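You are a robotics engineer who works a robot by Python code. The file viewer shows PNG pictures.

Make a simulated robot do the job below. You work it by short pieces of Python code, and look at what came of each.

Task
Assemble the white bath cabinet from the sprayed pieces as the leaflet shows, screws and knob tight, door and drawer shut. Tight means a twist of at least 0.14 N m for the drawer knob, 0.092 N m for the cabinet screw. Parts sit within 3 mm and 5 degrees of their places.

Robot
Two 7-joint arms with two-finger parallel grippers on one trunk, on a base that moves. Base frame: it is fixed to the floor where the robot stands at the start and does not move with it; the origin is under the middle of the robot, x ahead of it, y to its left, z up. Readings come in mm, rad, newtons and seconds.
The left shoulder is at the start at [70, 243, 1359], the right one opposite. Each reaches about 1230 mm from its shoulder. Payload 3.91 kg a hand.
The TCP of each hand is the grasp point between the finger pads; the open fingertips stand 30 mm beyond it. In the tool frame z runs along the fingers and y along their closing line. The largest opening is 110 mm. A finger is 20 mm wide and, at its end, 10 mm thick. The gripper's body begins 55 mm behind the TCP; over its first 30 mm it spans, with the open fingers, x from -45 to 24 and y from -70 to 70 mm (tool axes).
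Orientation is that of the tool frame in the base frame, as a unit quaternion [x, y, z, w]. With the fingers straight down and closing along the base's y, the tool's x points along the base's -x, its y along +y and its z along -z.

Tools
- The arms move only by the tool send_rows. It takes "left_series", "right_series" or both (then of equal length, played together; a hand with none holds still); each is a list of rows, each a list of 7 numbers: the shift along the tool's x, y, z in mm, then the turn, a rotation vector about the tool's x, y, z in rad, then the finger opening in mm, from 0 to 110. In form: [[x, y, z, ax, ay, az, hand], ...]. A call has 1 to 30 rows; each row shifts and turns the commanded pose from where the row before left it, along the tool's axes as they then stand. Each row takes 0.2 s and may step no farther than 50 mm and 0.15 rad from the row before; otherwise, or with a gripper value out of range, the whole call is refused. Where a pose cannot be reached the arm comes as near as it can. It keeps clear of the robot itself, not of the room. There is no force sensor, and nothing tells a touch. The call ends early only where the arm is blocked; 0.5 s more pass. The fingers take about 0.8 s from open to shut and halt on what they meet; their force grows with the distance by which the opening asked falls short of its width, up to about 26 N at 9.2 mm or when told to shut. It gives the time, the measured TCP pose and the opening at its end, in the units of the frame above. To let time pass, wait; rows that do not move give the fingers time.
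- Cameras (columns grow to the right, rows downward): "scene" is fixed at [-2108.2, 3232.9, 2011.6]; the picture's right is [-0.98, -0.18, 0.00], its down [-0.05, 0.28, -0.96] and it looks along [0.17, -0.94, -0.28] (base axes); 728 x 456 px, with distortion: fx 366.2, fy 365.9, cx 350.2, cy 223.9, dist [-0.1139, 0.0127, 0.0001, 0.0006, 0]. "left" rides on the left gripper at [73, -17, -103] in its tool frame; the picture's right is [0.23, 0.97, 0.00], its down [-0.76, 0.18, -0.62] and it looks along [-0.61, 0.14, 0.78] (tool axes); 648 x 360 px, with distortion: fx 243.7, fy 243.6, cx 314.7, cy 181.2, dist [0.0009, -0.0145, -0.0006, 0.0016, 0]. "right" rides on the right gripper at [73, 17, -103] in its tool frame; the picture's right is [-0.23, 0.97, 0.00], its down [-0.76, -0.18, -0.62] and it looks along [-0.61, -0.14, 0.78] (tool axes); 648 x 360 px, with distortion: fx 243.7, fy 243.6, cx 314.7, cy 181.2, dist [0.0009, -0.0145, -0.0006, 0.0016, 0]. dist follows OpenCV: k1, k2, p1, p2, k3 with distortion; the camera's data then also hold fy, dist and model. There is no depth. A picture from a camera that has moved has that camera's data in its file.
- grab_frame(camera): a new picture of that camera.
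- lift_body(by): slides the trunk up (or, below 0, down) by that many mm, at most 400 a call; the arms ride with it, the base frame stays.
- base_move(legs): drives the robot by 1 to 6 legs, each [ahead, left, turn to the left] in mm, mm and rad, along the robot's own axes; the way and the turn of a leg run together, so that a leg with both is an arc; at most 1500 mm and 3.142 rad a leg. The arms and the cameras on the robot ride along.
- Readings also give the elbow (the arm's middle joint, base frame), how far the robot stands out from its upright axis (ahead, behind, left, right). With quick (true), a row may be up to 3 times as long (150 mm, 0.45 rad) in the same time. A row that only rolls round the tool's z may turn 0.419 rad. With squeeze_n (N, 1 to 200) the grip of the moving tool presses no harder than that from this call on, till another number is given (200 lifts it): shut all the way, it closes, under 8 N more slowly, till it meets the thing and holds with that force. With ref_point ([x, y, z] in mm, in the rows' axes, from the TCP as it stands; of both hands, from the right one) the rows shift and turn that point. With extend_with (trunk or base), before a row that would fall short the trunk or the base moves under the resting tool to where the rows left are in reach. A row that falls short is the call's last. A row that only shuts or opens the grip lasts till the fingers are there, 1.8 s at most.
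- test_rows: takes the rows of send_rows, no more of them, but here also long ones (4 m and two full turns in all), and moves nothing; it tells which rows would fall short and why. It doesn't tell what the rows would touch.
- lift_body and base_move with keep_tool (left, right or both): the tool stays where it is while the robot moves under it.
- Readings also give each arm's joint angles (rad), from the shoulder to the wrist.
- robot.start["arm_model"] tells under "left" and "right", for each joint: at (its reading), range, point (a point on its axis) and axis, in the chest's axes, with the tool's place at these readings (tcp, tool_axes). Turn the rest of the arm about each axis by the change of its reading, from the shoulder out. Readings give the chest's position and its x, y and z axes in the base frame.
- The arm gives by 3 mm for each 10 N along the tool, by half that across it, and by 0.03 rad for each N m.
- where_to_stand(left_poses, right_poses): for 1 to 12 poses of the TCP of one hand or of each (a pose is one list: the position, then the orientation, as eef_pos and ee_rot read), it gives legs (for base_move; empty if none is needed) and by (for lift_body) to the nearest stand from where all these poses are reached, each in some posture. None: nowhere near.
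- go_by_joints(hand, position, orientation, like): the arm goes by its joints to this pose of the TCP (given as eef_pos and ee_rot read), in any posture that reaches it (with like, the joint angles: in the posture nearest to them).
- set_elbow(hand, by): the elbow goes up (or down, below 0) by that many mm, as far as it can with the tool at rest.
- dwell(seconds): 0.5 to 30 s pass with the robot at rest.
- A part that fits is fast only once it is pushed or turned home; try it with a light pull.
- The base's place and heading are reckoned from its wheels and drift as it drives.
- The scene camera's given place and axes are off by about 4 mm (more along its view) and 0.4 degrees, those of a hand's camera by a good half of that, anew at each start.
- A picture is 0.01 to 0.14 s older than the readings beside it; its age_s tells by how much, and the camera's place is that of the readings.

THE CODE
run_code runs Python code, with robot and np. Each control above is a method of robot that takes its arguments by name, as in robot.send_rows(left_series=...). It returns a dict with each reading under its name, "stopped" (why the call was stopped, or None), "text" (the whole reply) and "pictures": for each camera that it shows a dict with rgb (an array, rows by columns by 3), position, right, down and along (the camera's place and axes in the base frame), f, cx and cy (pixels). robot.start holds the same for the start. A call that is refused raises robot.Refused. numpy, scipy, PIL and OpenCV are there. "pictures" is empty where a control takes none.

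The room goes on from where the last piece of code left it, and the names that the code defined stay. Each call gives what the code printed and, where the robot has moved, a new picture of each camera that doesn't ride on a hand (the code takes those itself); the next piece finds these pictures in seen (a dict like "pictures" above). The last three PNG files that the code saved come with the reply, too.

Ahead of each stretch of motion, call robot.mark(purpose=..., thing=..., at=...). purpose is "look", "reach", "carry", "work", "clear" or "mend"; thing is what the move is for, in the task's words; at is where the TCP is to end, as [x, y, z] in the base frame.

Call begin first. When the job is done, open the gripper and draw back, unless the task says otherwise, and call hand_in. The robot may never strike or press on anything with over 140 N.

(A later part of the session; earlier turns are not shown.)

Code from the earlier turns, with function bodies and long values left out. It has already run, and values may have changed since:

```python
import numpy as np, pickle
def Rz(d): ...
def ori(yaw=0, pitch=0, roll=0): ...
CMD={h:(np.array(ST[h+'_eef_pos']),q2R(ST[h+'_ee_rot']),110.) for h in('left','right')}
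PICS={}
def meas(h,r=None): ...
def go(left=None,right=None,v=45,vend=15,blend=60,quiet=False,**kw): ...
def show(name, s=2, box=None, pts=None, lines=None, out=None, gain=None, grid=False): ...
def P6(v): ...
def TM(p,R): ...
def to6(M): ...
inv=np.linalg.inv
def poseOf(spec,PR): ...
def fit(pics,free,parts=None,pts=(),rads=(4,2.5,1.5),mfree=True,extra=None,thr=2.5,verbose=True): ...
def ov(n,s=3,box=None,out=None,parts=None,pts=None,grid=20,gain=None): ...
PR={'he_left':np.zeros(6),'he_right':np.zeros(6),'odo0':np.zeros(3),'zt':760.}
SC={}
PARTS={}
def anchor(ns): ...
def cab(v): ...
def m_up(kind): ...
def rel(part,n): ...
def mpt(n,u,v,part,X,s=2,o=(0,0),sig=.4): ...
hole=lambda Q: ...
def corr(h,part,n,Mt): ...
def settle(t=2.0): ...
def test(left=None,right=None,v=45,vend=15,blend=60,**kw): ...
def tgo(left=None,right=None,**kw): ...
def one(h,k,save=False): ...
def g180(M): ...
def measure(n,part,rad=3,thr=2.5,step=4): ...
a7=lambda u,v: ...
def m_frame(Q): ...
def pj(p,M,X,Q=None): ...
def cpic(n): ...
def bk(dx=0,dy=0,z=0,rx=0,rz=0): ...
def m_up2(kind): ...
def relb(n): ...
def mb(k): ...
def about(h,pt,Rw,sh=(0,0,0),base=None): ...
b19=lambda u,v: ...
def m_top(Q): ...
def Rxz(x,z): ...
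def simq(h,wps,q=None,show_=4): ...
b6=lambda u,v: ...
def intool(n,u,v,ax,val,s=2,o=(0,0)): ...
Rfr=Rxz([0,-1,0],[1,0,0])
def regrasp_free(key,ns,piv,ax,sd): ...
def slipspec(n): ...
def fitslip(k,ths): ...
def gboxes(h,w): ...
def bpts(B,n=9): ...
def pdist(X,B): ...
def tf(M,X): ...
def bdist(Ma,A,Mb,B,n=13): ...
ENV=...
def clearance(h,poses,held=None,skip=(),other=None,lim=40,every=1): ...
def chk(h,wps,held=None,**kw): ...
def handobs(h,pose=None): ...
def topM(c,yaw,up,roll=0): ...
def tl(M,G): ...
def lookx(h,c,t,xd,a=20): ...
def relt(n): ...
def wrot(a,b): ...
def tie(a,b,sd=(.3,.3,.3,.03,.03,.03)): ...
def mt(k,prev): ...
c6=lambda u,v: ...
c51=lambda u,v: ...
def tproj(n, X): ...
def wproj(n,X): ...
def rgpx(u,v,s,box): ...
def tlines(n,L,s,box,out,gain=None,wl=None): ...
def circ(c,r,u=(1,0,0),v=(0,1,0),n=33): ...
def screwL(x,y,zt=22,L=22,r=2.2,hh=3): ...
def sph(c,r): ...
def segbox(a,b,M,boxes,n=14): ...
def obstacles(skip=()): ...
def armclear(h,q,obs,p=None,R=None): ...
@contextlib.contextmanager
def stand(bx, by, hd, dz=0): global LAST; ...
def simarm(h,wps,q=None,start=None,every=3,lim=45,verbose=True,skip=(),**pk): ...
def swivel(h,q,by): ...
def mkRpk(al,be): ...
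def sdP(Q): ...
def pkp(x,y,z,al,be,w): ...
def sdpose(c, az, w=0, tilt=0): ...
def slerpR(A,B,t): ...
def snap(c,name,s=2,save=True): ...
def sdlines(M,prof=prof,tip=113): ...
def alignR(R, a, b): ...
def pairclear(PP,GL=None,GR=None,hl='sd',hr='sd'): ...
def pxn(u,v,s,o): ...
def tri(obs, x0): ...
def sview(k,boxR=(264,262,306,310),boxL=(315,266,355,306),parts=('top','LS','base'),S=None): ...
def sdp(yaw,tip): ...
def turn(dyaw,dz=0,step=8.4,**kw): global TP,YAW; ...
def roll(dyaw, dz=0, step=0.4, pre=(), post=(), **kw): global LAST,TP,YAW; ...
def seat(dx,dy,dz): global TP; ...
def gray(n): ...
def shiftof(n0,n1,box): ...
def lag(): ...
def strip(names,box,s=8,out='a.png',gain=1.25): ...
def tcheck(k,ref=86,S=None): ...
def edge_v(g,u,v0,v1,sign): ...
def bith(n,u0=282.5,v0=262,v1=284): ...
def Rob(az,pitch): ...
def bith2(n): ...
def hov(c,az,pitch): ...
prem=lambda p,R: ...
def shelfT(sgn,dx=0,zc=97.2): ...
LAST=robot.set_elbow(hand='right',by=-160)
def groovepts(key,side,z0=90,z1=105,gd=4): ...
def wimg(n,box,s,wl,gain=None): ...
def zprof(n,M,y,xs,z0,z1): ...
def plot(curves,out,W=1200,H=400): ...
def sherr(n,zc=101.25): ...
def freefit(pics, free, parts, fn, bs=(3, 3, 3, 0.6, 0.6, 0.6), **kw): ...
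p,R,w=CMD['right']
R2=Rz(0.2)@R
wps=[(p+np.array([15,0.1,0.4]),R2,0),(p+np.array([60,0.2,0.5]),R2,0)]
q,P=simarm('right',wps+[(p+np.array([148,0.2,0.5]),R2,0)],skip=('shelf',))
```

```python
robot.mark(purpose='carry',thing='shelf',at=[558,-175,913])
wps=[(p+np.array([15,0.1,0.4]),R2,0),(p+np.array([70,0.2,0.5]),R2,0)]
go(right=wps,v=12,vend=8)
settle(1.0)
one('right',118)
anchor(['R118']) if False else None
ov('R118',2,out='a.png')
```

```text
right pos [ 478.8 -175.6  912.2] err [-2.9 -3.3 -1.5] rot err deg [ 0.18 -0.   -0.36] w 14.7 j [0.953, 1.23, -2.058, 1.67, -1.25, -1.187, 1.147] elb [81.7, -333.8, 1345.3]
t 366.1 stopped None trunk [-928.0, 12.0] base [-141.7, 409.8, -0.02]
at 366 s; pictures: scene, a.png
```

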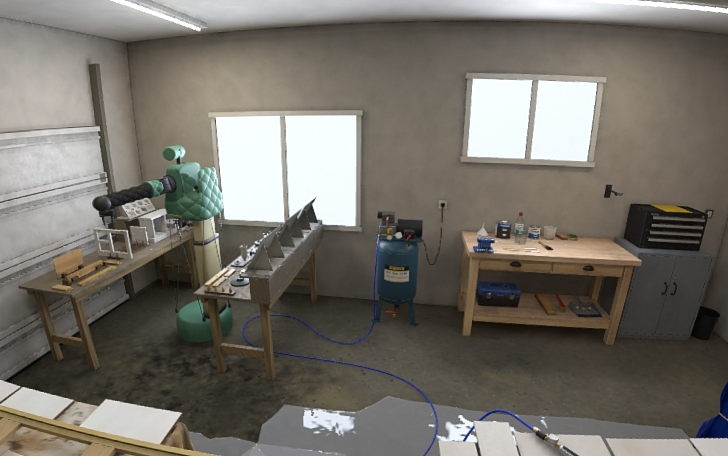

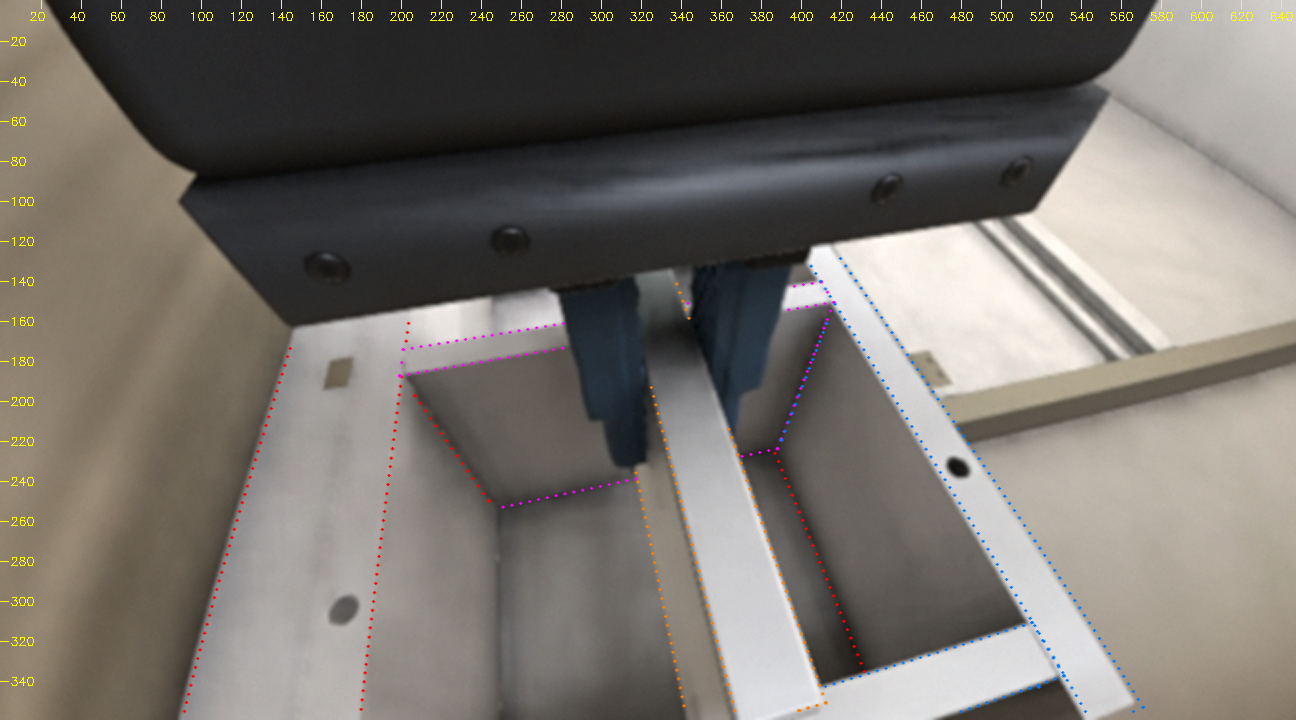

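```python
robot.mark(purpose='carry',thing='shelf',at=[558,-175,913])
p,R,w=CMD['right']
go(right=[(p+np.array([79.5,0.1,0.0]),R,0)],v=14,vend=4)
settle(1.0)
one('right',119)
ov('R119',2,out='a.png')
```

```text
right pos [ 558.5 -174.7  913.2] err [-2.7 -2.5 -0.5] rot err deg [ 0.12 -0.06 -0.3 ] w 14.7 j [1.007, 1.147, -2.04, 1.552, -1.204, -1.108, 1.178] elb [124.1, -312.7, 1332.7]
t 368.0 stopped None trunk [-928.0, 12.0] base [-141.7, 409.8, -0.02]
at 368 s; pictures: scene, a.png
```

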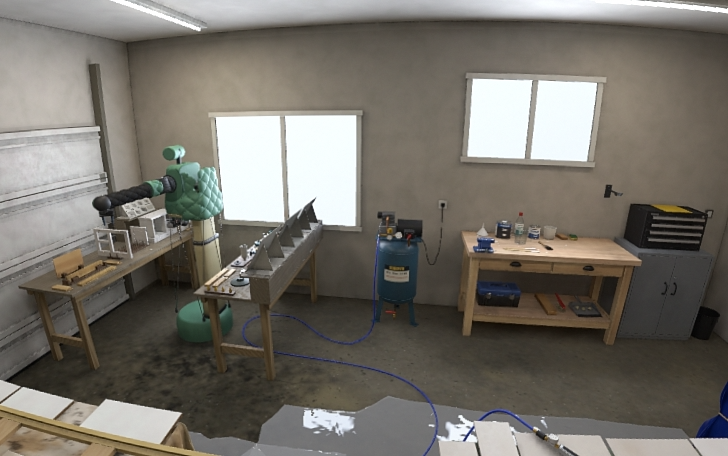

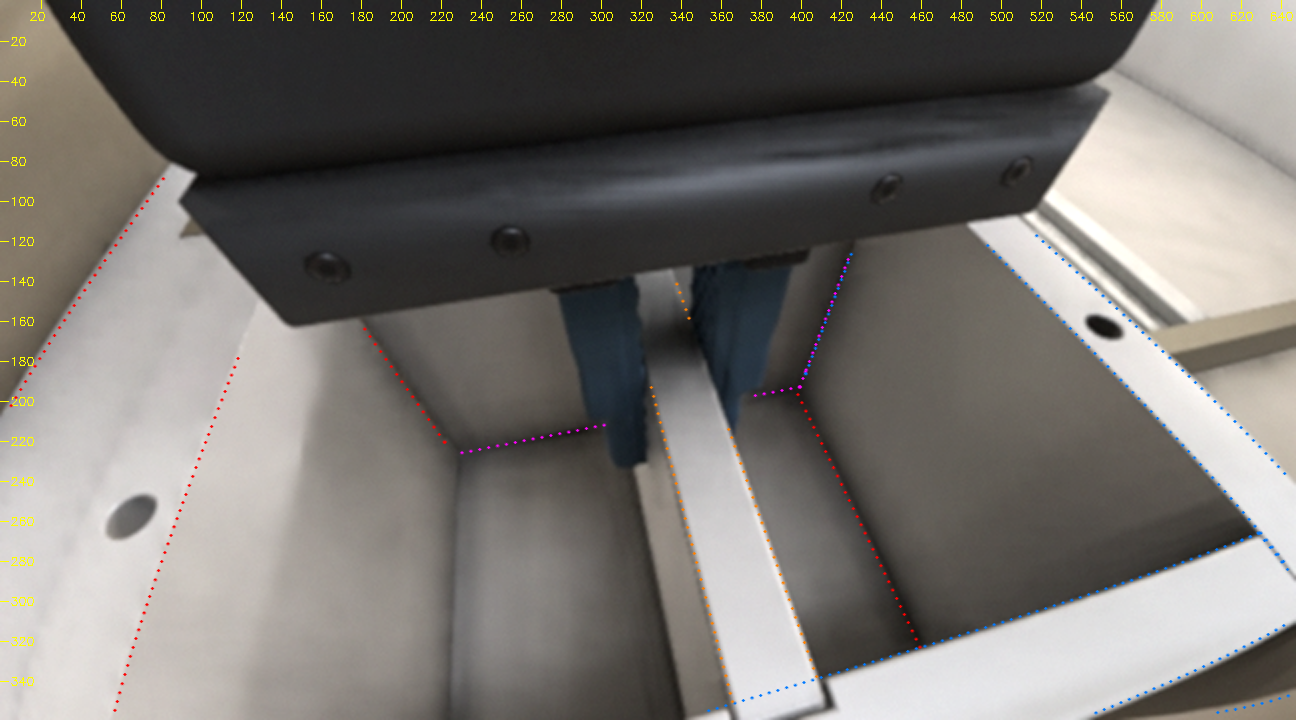

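```python
show('R119',8,box=(330,310,460,360),out='a.png',gain=1.0)
PRb=dict((k,np.copy(v)) for k,v in PR.items())
fit(['R118','R119'],{'gSH':(1,1,1,.5,.5,.5)},parts=['base','DV','RS','shelf','top','back'])
sherr('R118');sherr('R119')
print(PR['m_R119'],PR['gSH'])
ov('R119',2,out='b.png')
```

```text
R118 base:100/0.41 DV:86/0.44 RS:49/0.11 shelf:122/0.10 back:25/0.40 top:150/0.46 pts [] m [ 0.32 -0.6  -0.09  0.14 -0.07 -0.04]
R119 base:96/0.38 DV:31/0.60 RS:94/0.16 shelf:78/0.14 back:28/0.44 top:115/0.22 pts [] m [-0.18 -0.13  0.46  0.05  0.28 -0.14]
  gSH [  76.58    0.16  139.66    0.31 -179.6     0.78] +- [0.59 0.23 0.43 0.18 0.24 0.13]
far R, far L, near R, near L: [[74.01, -0.41, -0.56], [74.65, -0.41, -0.24], [-75.97, 0.23, -0.44], [-75.32, 0.22, -0.13]]
far R, far L, near R, near L: [[152.9, -0.54, -0.21], [154.08, -0.54, 0.03], [2.92, 0.63, 0.01], [4.1, 0.62, 0.26]]
[-0.176 -0.126  0.461  0.049  0.275 -0.137] [  76.58     0.16   139.658    0.312 -179.597    0.775]
at 368 s; pictures: a.png, b.png
```

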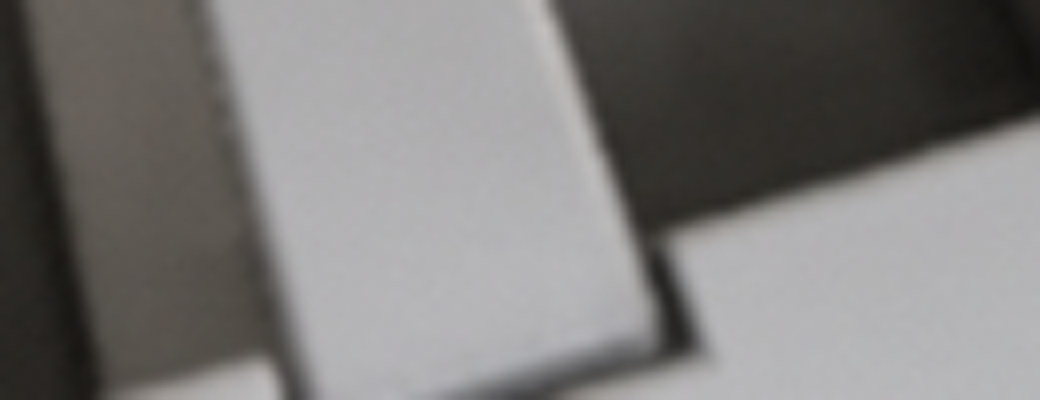

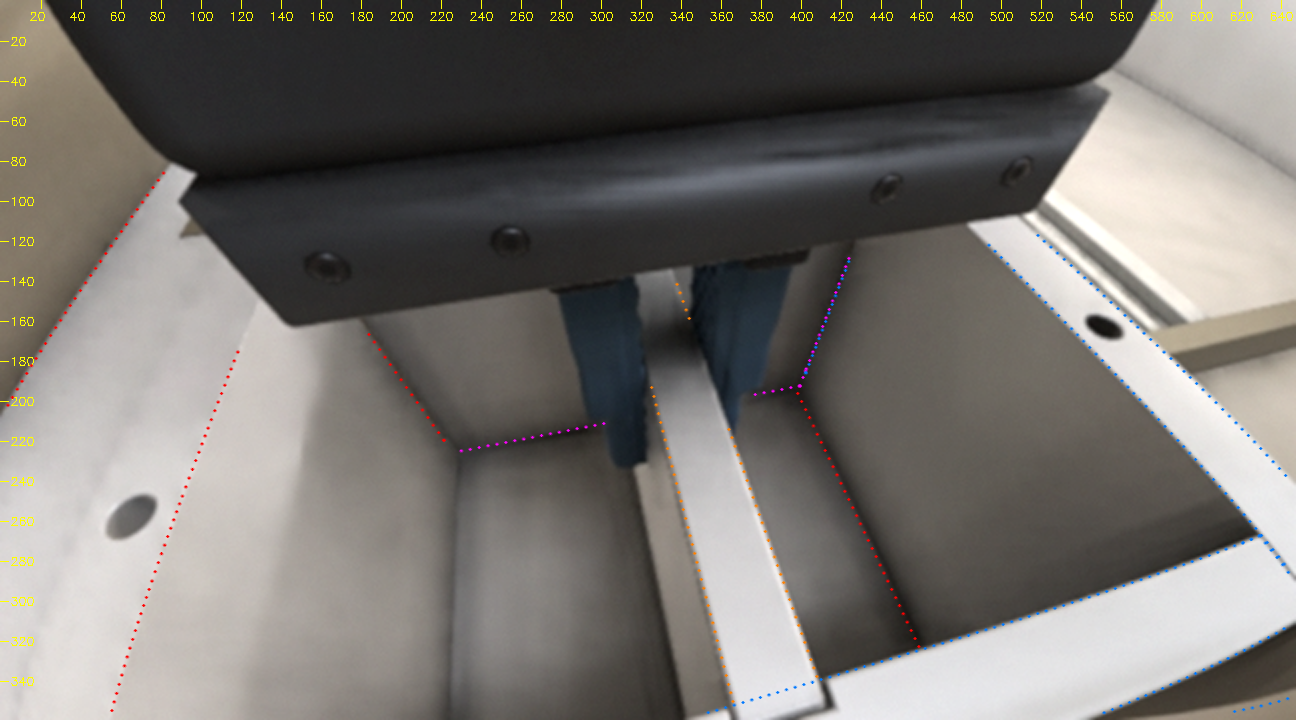

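```python
robot.mark(purpose='work',thing='shelf',at=[561,-175,913])
p,R,w=CMD['right']
go(right=[(p+np.array([2.5,0,0.0]),R,0)],v=3,vend=2)
settle(1.0)
one('right',120)
print(meas('right')[0])
fit(['R120'],{},parts=['base','DV','RS','shelf','top','back'])
sherr('R120')
strip(['R119','R120'],(380,310,460,360),8,'a.png',1.0)
```

```text
right pos [ 558.6 -174.7  913.3] err [-5.1 -2.5 -0.4] rot err deg [ 0.12 -0.06 -0.3 ] w 14.7 j [1.007, 1.145, -2.04, 1.552, -1.204, -1.107, 1.178] elb [124.1, -312.7, 1332.7]
t 368.4 stopped None trunk [-928.0, 12.0] base [-141.7, 409.7, -0.02]
[ 558.6 -174.7  913.3]
R120 base:96/0.41 DV:28/0.62 RS:94/0.17 shelf:77/0.11 back:31/0.40 top:114/0.22 pts [] m [-0.13 -0.17  0.48  0.05  0.25 -0.13]
far R, far L, near R, near L: [[152.95, -0.52, -0.2], [154.13, -0.53, 0.03], [2.98, 0.64, 0.1], [4.16, 0.64, 0.33]]
at 368 s; pictures: scene, a.png
```

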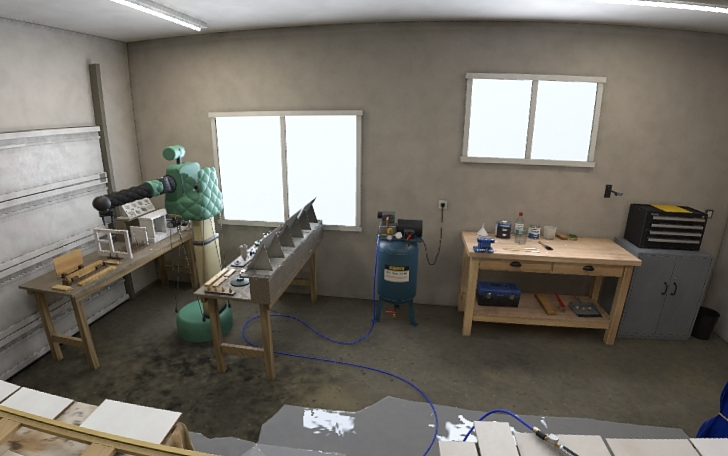

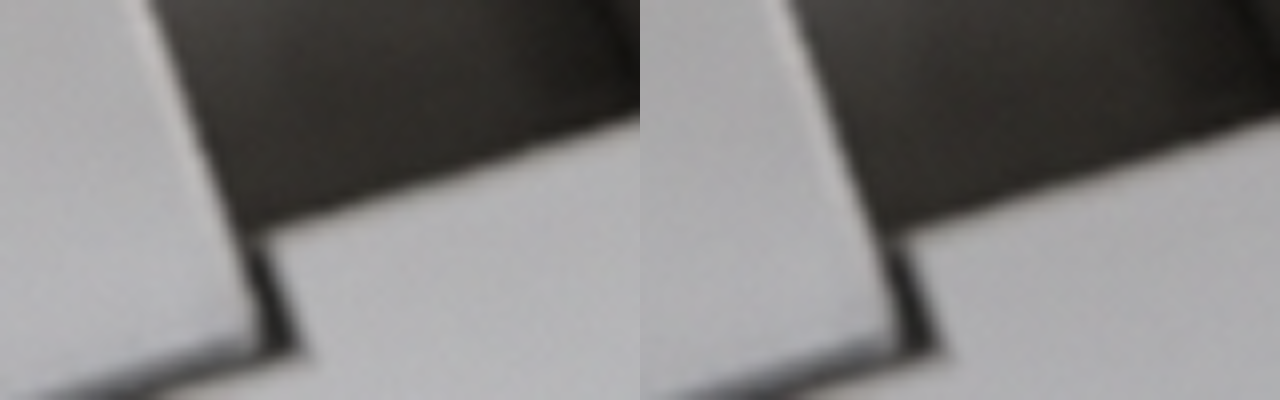

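```python
Msh=poseOf(SC['R120']['shelf'],PR)
c=to6(inv(cab([0,0,0,0,0,0]))@shelfT(1,1.3,101.25)) 
print(c)
PR['cSH']=np.array(c)
one('left',121)
ov('L121',2,out='a.png')
print(PARTS['frame'](PR)[0] if True else '')
print(meas('left'))
```

```text
[ 151.278 -175.309  101.25   -69.282  -69.282   69.282]
[[-15.865350333693764, 0, -199.77279868266484, 199.77279868266484, 0, 49.68670488857143], [-15.865350333693764, 0, -199.77279868266484, 199.77279868266484, 239.36110460692117, 268.54613597166536], [-15.865350333693764, 0, 165.5603685312859, 199.77279868266484, 0, 268.54613597166536], [-15.865350333693764, 0, -199.77279868266484, -165.5603685312859, 0, 268.54613597166536], [-15.865350333693764, 0, -34.61983790864108, -5.438227691943769, 0, 268.54613597166536], [-15.865350333693764, 0, -165.5603685312859, -34.61983790864108, 132.68834668717503, 157.24783913201637], [-21.865350333693762, -15.865350333693764, -198.77279868266484, 198.77279868266484, 259.54613597166536, 267.54613597166536], [-20.865350333693762, -15.865350333693764, -199.77279868266484, 199.77279868266484, 0, 40]]
(array([ 412.1,  810.1, 1197.9]), array([[-0.565,  0.821,  0.083],
       [ 0.813,  0.571, -0.117],
       [-0.144,  0.001, -0.99 ]]), 54.7)
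at 368 s; pictures: a.png
```

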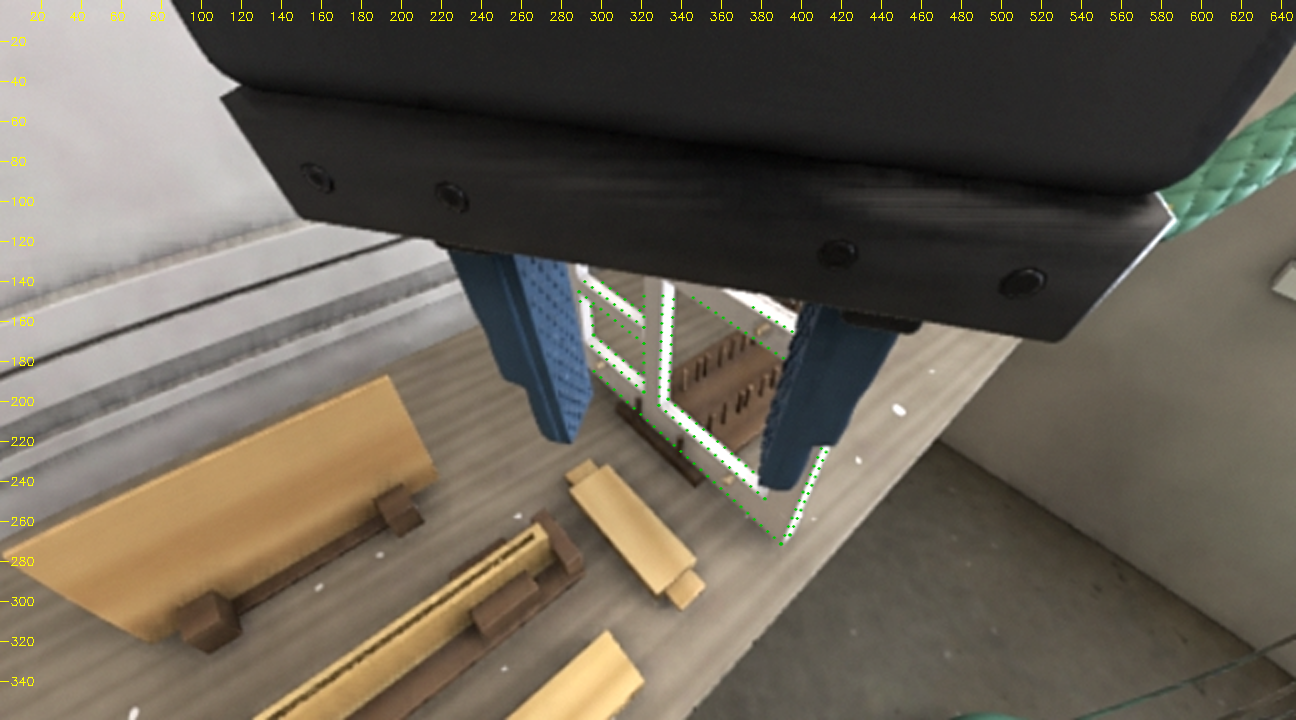

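```python
show('L121',7,box=(280,125,430,280),out='a.png',gain=1.2)
show('R118',8,box=(130,160,220,220),out='b.png',gain=1.0)
# which stored pictures see the frame in the rack?
M=P6(PR['FR0'])
out=[]
for n,pc in PICS.items():
    if not (n[0] in 'LR' and n[1:].isdigit()): continue
    try:
        X=tf(M,np.array([[0,y,z] for y in (-122,-20,122) for z in (35,257)],float))
        uv=wproj(n,X)
        uv=np.array(uv)
        c=np.array(pc['position']); d=np.linalg.norm(X.mean(0)-c)
        front=((X-c)@np.array(pc['along'])>0)
        ok=[(front[i] and 0<uv[i][0]<648 and 150<uv[i][1]<360) for i in range(6)]
        if sum(ok)>=2 and d<600: out.append((n,int(d),sum(ok),'back' if c[1]>603 else 'front'))
    except Exception as e: pass
print(out)
```

```text
[('L0', 395, np.int64(4), 'front'), ('L1', 485, np.int64(4), 'front'), ('L2', 441, np.int64(5), 'back'), ('L6', 461, np.int64(4), 'front'), ('L7', 422, np.int64(4), 'front'), ('L8', 298, np.int64(3), 'front'), ('L9', 248, np.int64(2), 'front'), ('L18', 510, np.int64(4), 'front'), ('L19', 358, np.int64(5), 'back'), ('R19', 345, np.int64(3), 'front'), ('R20', 303, np.int64(2), 'front'), ('R24', 308, np.int64(2), 'front'), ('R25', 260, np.int64(2), 'front'), ('R30', 243, np.int64(3), 'front'), ('R31', 191, np.int64(2), 'front'), ('L39', 373, np.int64(3), 'front'), ('R39', 598, np.int64(6), 'front'), ('L40', 264, np.int64(3), 'front'), ('R40', 598, np.int64(6), 'front'), ('L41', 278, np.int64(3), 'front'), ('R41', 598, np.int64(6), 'front'), ('L42', 289, np.int64(2), 'front'), ('R42', 598, np.int64(6), 'front'), ('L43', 290, np.int64(2), 'front'), ('R43', 598, np.int64(6), 'front'), ('L44', 291, np.int64(2), 'front'), ('R44', 598, np.int64(6), 'front'), ('R46', 516, np.int64(4), 'front'), ('R62', 548, np.int64(2), 'front'),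 ('L113', 542, np.int64(4), 'back'), ('R113', 435, np.int64(2), 'front'), ('L121', 539, np.int64(4), 'back')]
at 368 s; pictures: a.png, b.png
```

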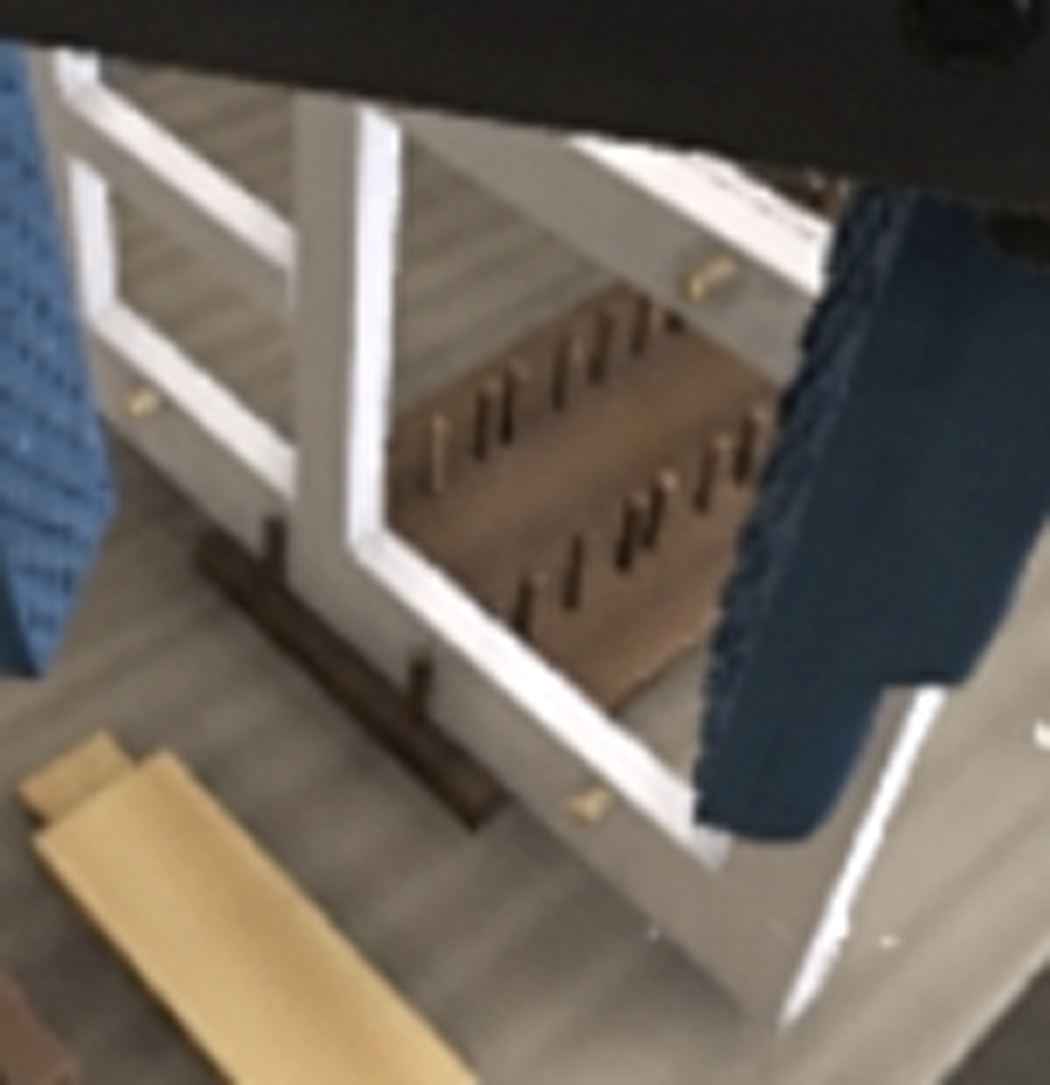

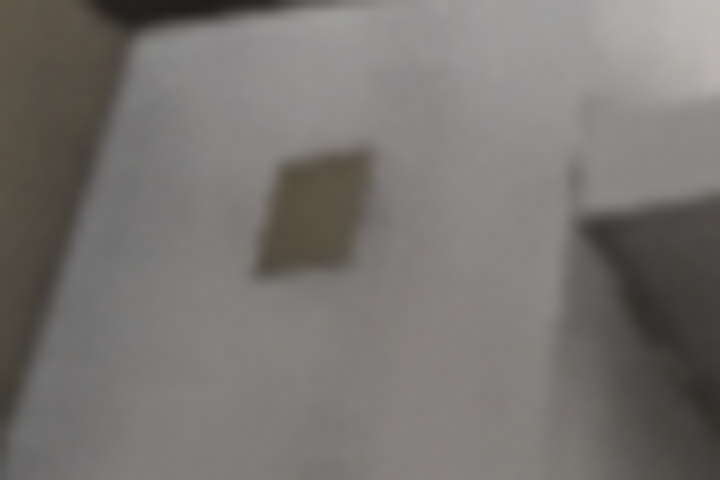

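```python
M=P6(PR['FR0'])
def dow(y,z,L=12,r=4):
    out=[]
    for x in (0,L): out.append(tf(M,np.array(circ((x,y,z),r,(0,1,0),(0,0,1),17))))
    return out
ims=[]
from PIL import Image
import cv2
def crop(n,X,half=14,s=10,lines=None,gain=1.2):
    uv=np.array(wproj(n,np.array([X],float)))[0]
    x0,y0=int(round(uv[0]))-half,int(round(uv[1]))-half
    im=PICS[n]['rgb']
    pad=cv2.copyMakeBorder(im,400,400,400,400,cv2.BORDER_CONSTANT)
    c=pad[y0+400:y0+400+2*half,x0+400:x0+400+2*half]
    c=np.clip(cv2.resize(c,None,fx=s,fy=s,interpolation=cv2.INTER_CUBIC).astype(float)*gain,0,255).astype(np.uint8).copy()
    for L in (lines or []):
        u=np.array(wproj(n,np.array(L,float)))
        for a in u:
            cv2.circle(c,(int((a[0]-x0+0.5)*s),int((a[1]-y0+0.5)*s)),1,(255,0,0),-1)
    cv2.putText(c,'%s %d,%d'%(n,x0,y0),(2,12),0,0.45,(0,255,0),1)
    return c
def sheet(ims,cols,out):
    h,w=ims[0].shape[:2]
    rows=(len(ims)+cols-1)//cols
    S=np.zeros((rows*h,cols*w,3),np.uint8)
    for i,c in enumerate(ims): S[(i//cols)*h:(i//cols+1)*h,(i%cols)*w:(i%cols+1)*w]=c
    Image.fromarray(S).save(out)
for n in ['L2','L19','L121']:
    for y,z in [(122.5,257),(122.5,35),(-122.5,257),(-122.5,35)]:
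        ims.append(crop(n,tf(M,np.array([[6,y,z]]))[0],lines=dow(y,z)))
sheet(ims,4,'a.png')
C=cab([0,0,0,0,0,0])
ims=[]
for n in ['R115','R117','R118','R120']:
    for y,z in [(-122.5,-15),(-122.5,209),(122.5,-15),(122.5,209)][:2]:
        ims.append(crop(n,tf(C,np.array([[0,y,z]]))[0],half=20,s=7,lines=[tf(C,np.array(circ((0,y,z),4,(0,1,0),(0,0,1),17)))],gain=1.0))
sheet(ims,4,'b.png')
```

```text
at 368 s; pictures: a.png, b.png
```

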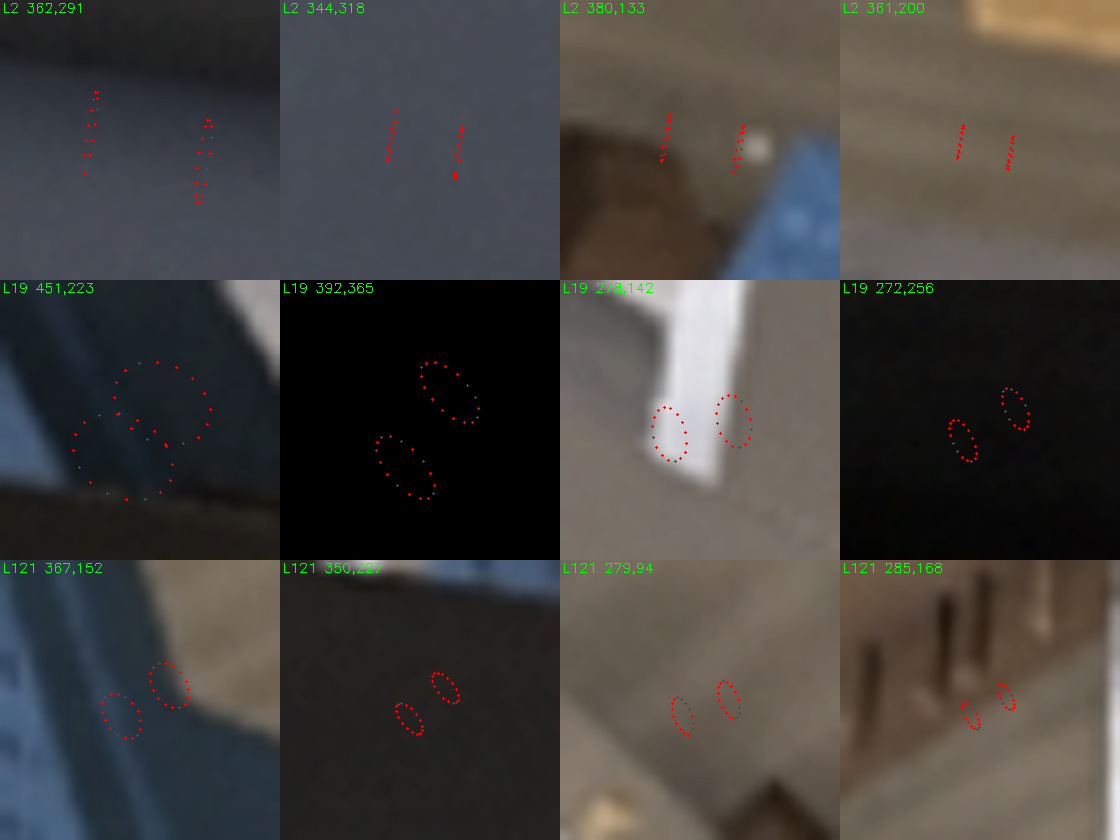

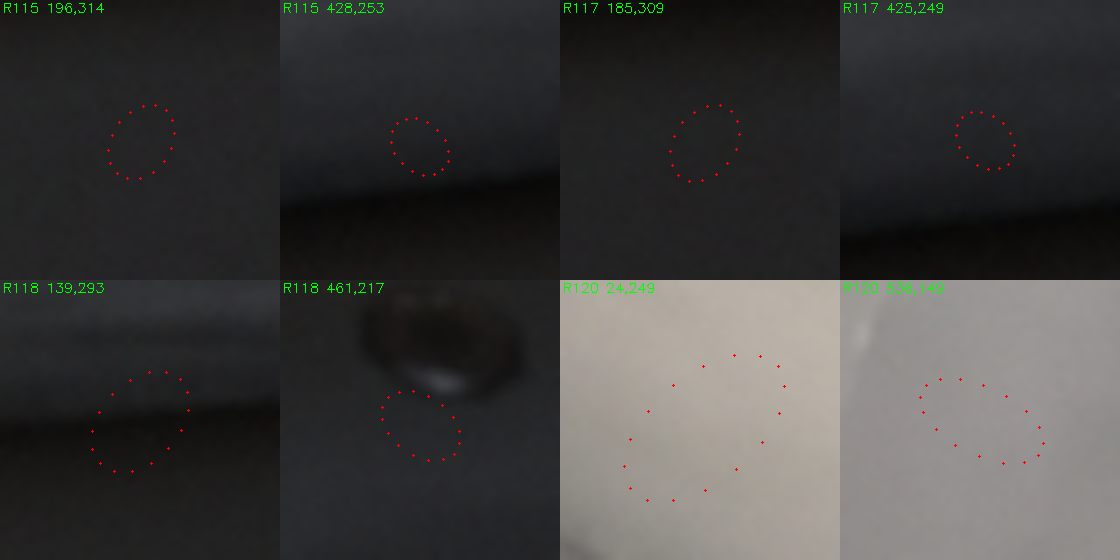

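```python
print(PICS['R118']['rgb'].shape, PICS['R118']['g'].shape)
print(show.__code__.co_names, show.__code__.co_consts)
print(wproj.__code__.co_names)
Image.fromarray(PICS['R118']['rgb']).save('a.png')
```

```text
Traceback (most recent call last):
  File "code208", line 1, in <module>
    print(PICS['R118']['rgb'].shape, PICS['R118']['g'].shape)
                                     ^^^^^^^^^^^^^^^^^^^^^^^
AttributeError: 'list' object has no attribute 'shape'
at 368 s; pictures: none, as the robot has not moved
```

```python
print(PICS['R118']['rgb'].shape)
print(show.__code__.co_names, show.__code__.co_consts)
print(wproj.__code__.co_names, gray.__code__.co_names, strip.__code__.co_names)
Image.fromarray(PICS['R118']['rgb']).save('a.png')
```

```text
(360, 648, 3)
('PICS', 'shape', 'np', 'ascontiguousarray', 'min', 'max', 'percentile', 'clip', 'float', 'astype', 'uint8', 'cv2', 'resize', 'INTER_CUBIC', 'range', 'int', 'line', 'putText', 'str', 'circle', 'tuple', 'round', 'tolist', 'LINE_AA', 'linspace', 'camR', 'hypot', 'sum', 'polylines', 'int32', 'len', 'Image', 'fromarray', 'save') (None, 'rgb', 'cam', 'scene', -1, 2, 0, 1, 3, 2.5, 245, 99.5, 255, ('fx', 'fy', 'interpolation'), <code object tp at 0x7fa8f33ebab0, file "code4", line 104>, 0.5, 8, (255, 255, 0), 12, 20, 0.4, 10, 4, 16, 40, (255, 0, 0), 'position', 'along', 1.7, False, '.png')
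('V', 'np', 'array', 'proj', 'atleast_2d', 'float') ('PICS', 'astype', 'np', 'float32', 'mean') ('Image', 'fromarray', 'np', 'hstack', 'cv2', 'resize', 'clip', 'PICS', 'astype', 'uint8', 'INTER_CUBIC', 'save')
at 368 s; pictures: a.png
```

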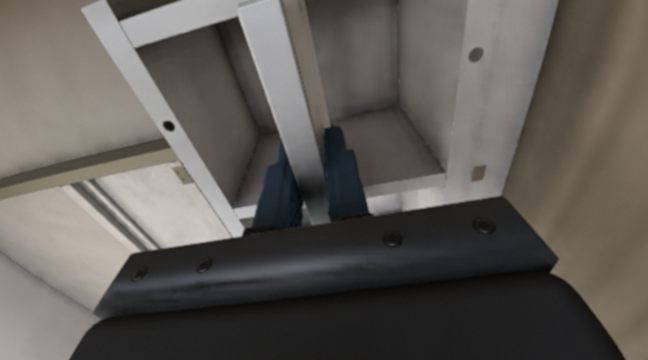

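```python
def crop(n,X,half=14,s=10,lines=None,gain=1.2):
    uv=np.array(wproj(n,np.array([X],float)))[0]
    x0,y0=int(round(uv[0]))-half,int(round(uv[1]))-half
    im=np.ascontiguousarray(PICS[n]['rgb'][::-1,::-1])
    pad=cv2.copyMakeBorder(im,400,400,400,400,cv2.BORDER_CONSTANT)
    c=pad[max(0,y0+400):y0+400+2*half,max(0,x0+400):x0+400+2*half]
    if c.shape[:2]!=(2*half,2*half): c=np.zeros((2*half,2*half,3),np.uint8)
    c=np.clip(cv2.resize(c,None,fx=s,fy=s,interpolation=cv2.INTER_CUBIC).astype(float)*gain,0,255).astype(np.uint8).copy()
    for L in (lines or []):
        u=np.array(wproj(n,np.array(L,float)))
        for a in u:
            cv2.circle(c,(int((a[0]-x0+0.5)*s),int((a[1]-y0+0.5)*s)),1,(255,0,0),-1)
    cv2.putText(c,'%s %d,%d'%(n,x0,y0),(2,12),0,0.45,(0,255,0),1)
    return c
ims=[]
for n in ['L2','L19','L121']:
    for y,z in [(122.5,257),(122.5,35),(-122.5,257),(-122.5,35)]:
        ims.append(crop(n,tf(M,np.array([[6,y,z]]))[0],lines=dow(y,z)))
sheet(ims,4,'a.png')
ims=[]
for n in ['R115','R117','R118','R120']:
    for y,z in [(-122.5,-15),(-122.5,209),(122.5,-15),(122.5,209)][:2]:
        ims.append(crop(n,tf(C,np.array([[0,y,z]]))[0],half=20,s=7,lines=[tf(C,np.array(circ((0,y,z),4,(0,1,0),(0,0,1),17)))],gain=1.0))
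sheet(ims,4,'b.png')
```

```text
at 368 s; pictures: a.png, b.png
```

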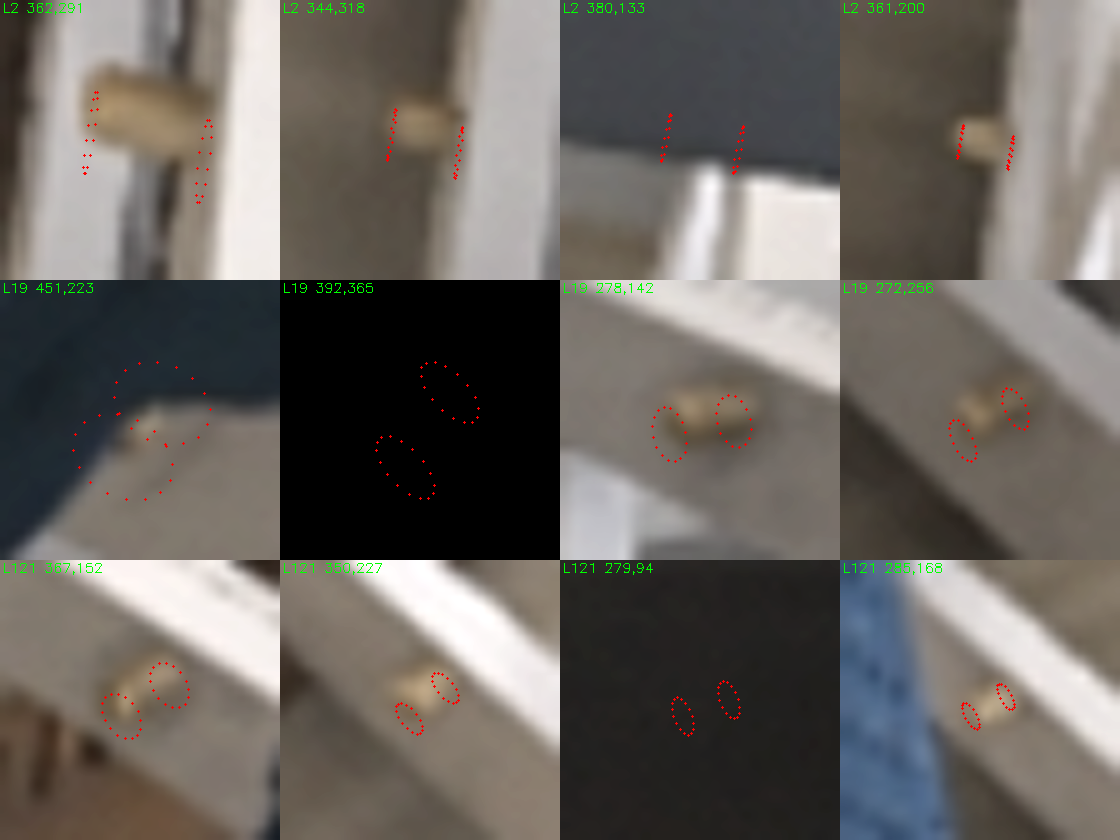

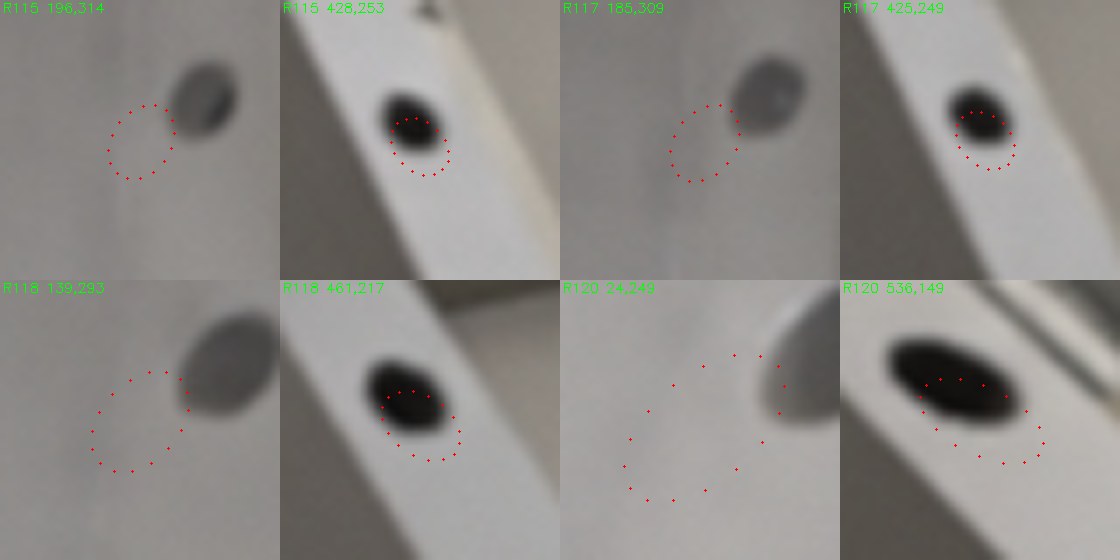

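```python
from scipy.optimize import least_squares
def backplane(n,uv,Mp,x0=(0,0)):
    # point on plane local x=0 of Mp that projects to uv
    f=lambda a: np.array(wproj(n,tf(Mp,np.array([[0,a[0],a[1]]]))))[0]-np.array(uv)
    return least_squares(f,x0).x
def holefit(n,Mp,y,z,r=9,rho=4.2):
    g=np.ascontiguousarray(PICS[n]['rgb'][::-1,::-1]).astype(np.float32).mean(2)
    for it in range(3):
        ys,zs=np.meshgrid(np.arange(-r,r+.01,0.25)+y,np.arange(-r*0.8,r*0.8+.01,0.25)+z)
        X=np.stack([0*ys,ys,zs],-1).reshape(-1,3)
        uv=np.array(wproj(n,tf(Mp,X))).astype(np.float32)
        v=cv2.remap(g,uv[:,0].reshape(ys.shape),uv[:,1].reshape(ys.shape),cv2.INTER_LINEAR)
        hi=np.percentile(v,75); lo=np.percentile(v,8)
        m=(v<(hi+lo)/2)
        from scipy import ndimage as ndi
        lab,k=ndi.label(m); i=np.argmax([ (lab==j+1).sum() for j in range(k)])+1
        m=lab==i
        y,z=ys[m].mean(),zs[m].mean()
    return round(y,2),round(z,2),round(np.sqrt(m.sum()*0.0625/np.pi)*2,2)
for n in ['R115','R116','R117','R118','R119','R120']:
    print(n,holefit(n,C,-119,-10),holefit(n,C,-120,209.5))
print(PR['cTP'],PR['tT'],PR['bH'])
```

```text
R115 (np.float64(-119.56), np.float64(-7.45), np.float64(8.6)) (np.float64(-119.28), np.float64(209.4), np.float64(8.14))
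R116 (np.float64(-119.54), np.float64(-7.56), np.float64(8.69)) (np.float64(-119.25), np.float64(209.44), np.float64(8.24))
R117 (np.float64(-118.97), np.float64(-7.9), np.float64(8.66)) (np.float64(-119.34), np.float64(209.92), np.float64(8.18))
R118 (np.float64(-119.34), np.float64(-7.85), np.float64(8.6)) (np.float64(-119.31), np.float64(209.29), np.float64(8.27))
R119 (np.float64(-119.11), np.float64(-8.39), np.float64(8.6)) (np.float64(-118.87), np.float64(209.76), np.float64(8.4))
R120 (np.float64(-119.07), np.float64(-8.38), np.float64(8.62)) (np.float64(-118.89), np.float64(209.77), np.float64(8.42))
[ -0.4  -0.2 200.4   0.    0.    0. ] 17.734377312854612 50.50268203989941
at 368 s; pictures: none, as the robot has not moved
```

```python
ims=[]
for n in ['L2','L19','L121']:
    for y,z in [(119.5,259.9),(119.5,42.6),(-119.5,259.9),(-119.5,42.6)]:
        ims.append(crop(n,tf(M,np.array([[6,y,z]]))[0],lines=dow(y,z,11.5,3.9)))
sheet(ims,4,'a.png')
print(np.round(Rfr,2)); print(np.round(ori(0,0),2), np.round(ori(0,70),2), np.round(ori(0,-70),2))
print(np.round(Rob(90,20),2))
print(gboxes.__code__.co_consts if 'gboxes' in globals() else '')
print(LAST.keys() if isinstance(LAST,dict) else type(LAST))
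```

```text
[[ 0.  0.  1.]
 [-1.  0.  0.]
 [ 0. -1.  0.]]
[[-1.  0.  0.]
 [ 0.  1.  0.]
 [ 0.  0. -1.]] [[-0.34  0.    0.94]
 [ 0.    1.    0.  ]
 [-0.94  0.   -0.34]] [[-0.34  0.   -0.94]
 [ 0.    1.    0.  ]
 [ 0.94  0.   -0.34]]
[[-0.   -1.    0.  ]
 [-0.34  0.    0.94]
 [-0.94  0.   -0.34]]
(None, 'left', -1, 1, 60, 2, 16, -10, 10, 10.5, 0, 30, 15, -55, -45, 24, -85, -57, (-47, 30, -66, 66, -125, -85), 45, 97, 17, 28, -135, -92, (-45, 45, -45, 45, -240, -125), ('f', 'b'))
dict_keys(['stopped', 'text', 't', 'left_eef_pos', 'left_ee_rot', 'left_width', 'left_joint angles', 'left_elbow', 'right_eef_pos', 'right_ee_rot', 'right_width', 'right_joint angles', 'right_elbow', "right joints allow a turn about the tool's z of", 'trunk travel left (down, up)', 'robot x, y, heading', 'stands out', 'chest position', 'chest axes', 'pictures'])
at 368 s; pictures: a.png
```

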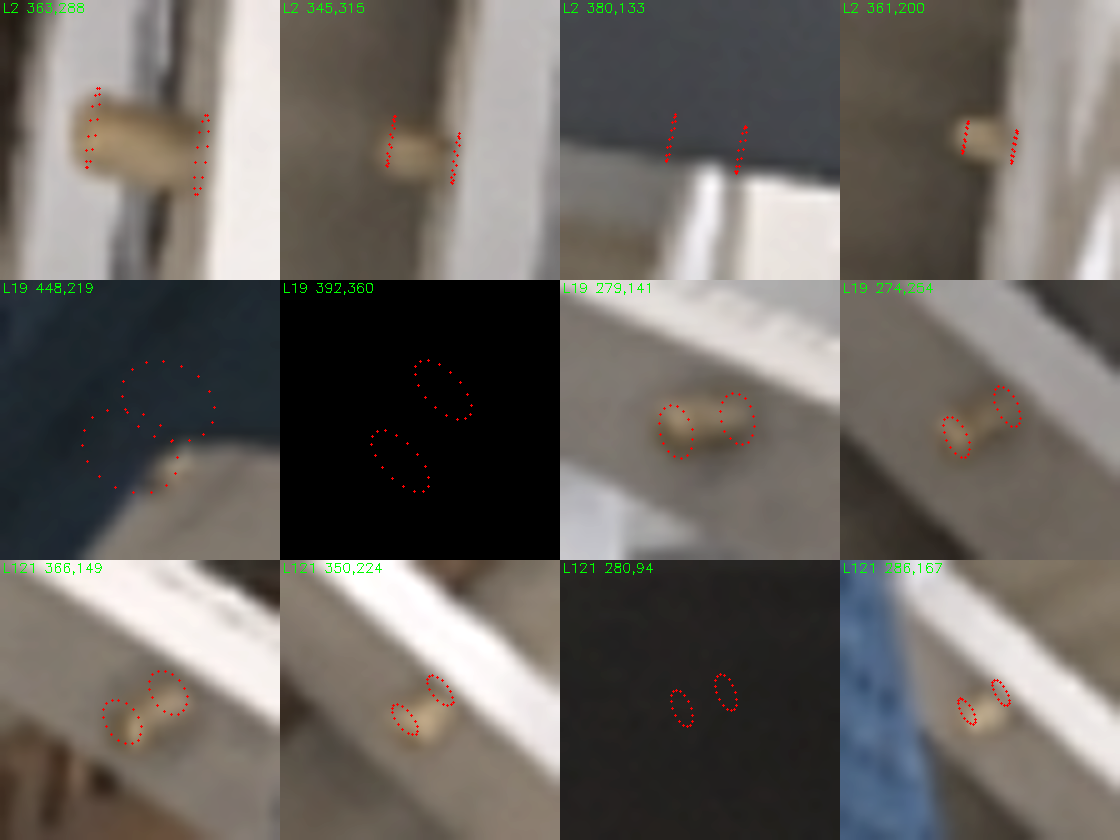

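```python
def Rup(az,pitch):  # pointing az, pitched down, camera above
    return Rob(az,pitch)@Rz(180)
p,R,w=CMD['right']
Mf=P6(PR['FR0'])
gp=tf(Mf,np.array([[-8,-20.0,186]]))[0]; print(gp)
res={}
for nm,F in [('up',Rup),('below',Rob)]:
    Rg=F(89.9,18)
    zdir=Rg[:,2]
    wps=[(p+np.array([-60,0,0]),R,45),(np.array([455,-110,950.]),slerpR(R,F(15,10),0.35),55),(np.array([470,130,1030.]),F(35,15),65),(np.array([590,400,1035.]),F(75,18),70),(gp-zdir*90,Rg,70),(gp,Rg,70)]
    print(nm)
    q,P=simarm('right',wps,every=4,skip=('shelf','frame'))
    res[nm]=(q,P,wps)
    clearance('right',P,skip=('shelf',),lim=40)
```

```text
[655.558 595.376 966.135]
up
0 [ 546. -172.  914.] [ 1.    1.14 -2.04  1.56 -1.2  -1.11  1.17] 0.0 [ 120. -316. 1330.]
4 [ 469. -127.  940.] [ 1.02  1.24 -2.1   1.76 -1.29 -1.14  0.7 ] 0.0 [  80. -338. 1356.]
8 [460. -36. 975.] [ 1.1   1.25 -2.14  1.9  -1.38 -1.02  0.17] 0.0 [  85. -339. 1370.]
12 [ 466.   69. 1010.] [ 1.22  1.21 -2.17  2.03 -1.33 -0.77 -0.39] 0.0 [ 114. -332. 1384.]
16 [ 505.  209. 1031.] [ 1.35  1.01 -2.19  2.03 -1.21 -0.51 -0.73] 0.0 [ 216. -282. 1393.]
20 [ 576.  368. 1034.] [ 1.5   0.64 -2.29  1.79 -1.77 -0.41 -0.05] 0.0 [ 366. -142. 1427.]
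24 [652. 518. 991.] [ 1.54  0.17 -2.5   1.34 -2.11 -0.72  0.48] 0.0 [ 457.   86. 1438.]
27 [656. 595. 966.] [ 1.47  0.05 -2.49  1.21 -2.1  -0.71  0.52] 0.0 [ 458.  152. 1402.]
right n 28 ikerr 0.0 margin 0.06 arm clear {}
right 28 {('fingers', 'frame'): (np.float64(14.9), 26), ('body', 'frame'): (np.float64(39.0), 27), ('body', 'top'): (np.float64(22.5), 18), ('body', 'LS'): (np.float64(33.6), 18), ('fingers', 'top'): (np.float64(21.2), 14), ('fingers', 'LS'): (np.float64(23.8), 14)}
below
0 [ 546. -172.  914.] [ 1.    1.14 -2.04  1.56 -1.2  -1.11  1.17] 0.0 [ 120. -316. 1330.]
4 [ 468. -126.  940.] [ 0.99  1.26 -2.04  1.81 -1.18 -1.08  1.41] 0.0 [  69. -342. 1359.]
8 [460. -25. 978.] [ 1.04  1.29 -2.01  1.99 -1.11 -0.84  1.7 ] 0.0 [  64. -347. 1375.]
12 [ 468.   92. 1017.] [ 1.08  1.23 -1.95  2.09 -1.08 -0.6   2.08] 0.0 [  94. -336. 1369.]
16 [ 523.  249. 1032.] [ 1.12  1.   -1.86  1.98 -1.27 -0.28  2.37] 0.0 [ 200. -276. 1332.]
20 [ 596.  407. 1029.] [ 1.62  0.44 -2.49  1.74 -1.57 -0.57  2.99] 26.0 [ 418.  -54. 1477.]
24 [655. 558. 978.] [ 1.52  0.16 -2.45  1.48 -1.57 -0.55  2.99] 83.6 [ 457.   92. 1429.]
26 [656. 595. 966.] [ 1.48  0.13 -2.4   1.43 -1.57 -0.51  2.99] 82.4 [ 456.  113. 1406.]
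right n 27 ikerr 83.6 margin 0.01 arm clear {}
right 27 {('fingers', 'frame'): (np.float64(14.9), 25), ('body', 'frame'): (np.float64(29.6), 26), ('body', 'door0'): (np.float64(10.6), 19), ('body', 'top'): (np.float64(25.1), 17), ('body', 'LS'): (np.float64(36.5), 16), ('fingers', 'top'): (np.float64(20.5), 13), ('fingers', 'LS'): (np.float64(23.5), 13)}
at 368 s; pictures: none, as the robot has not moved
```

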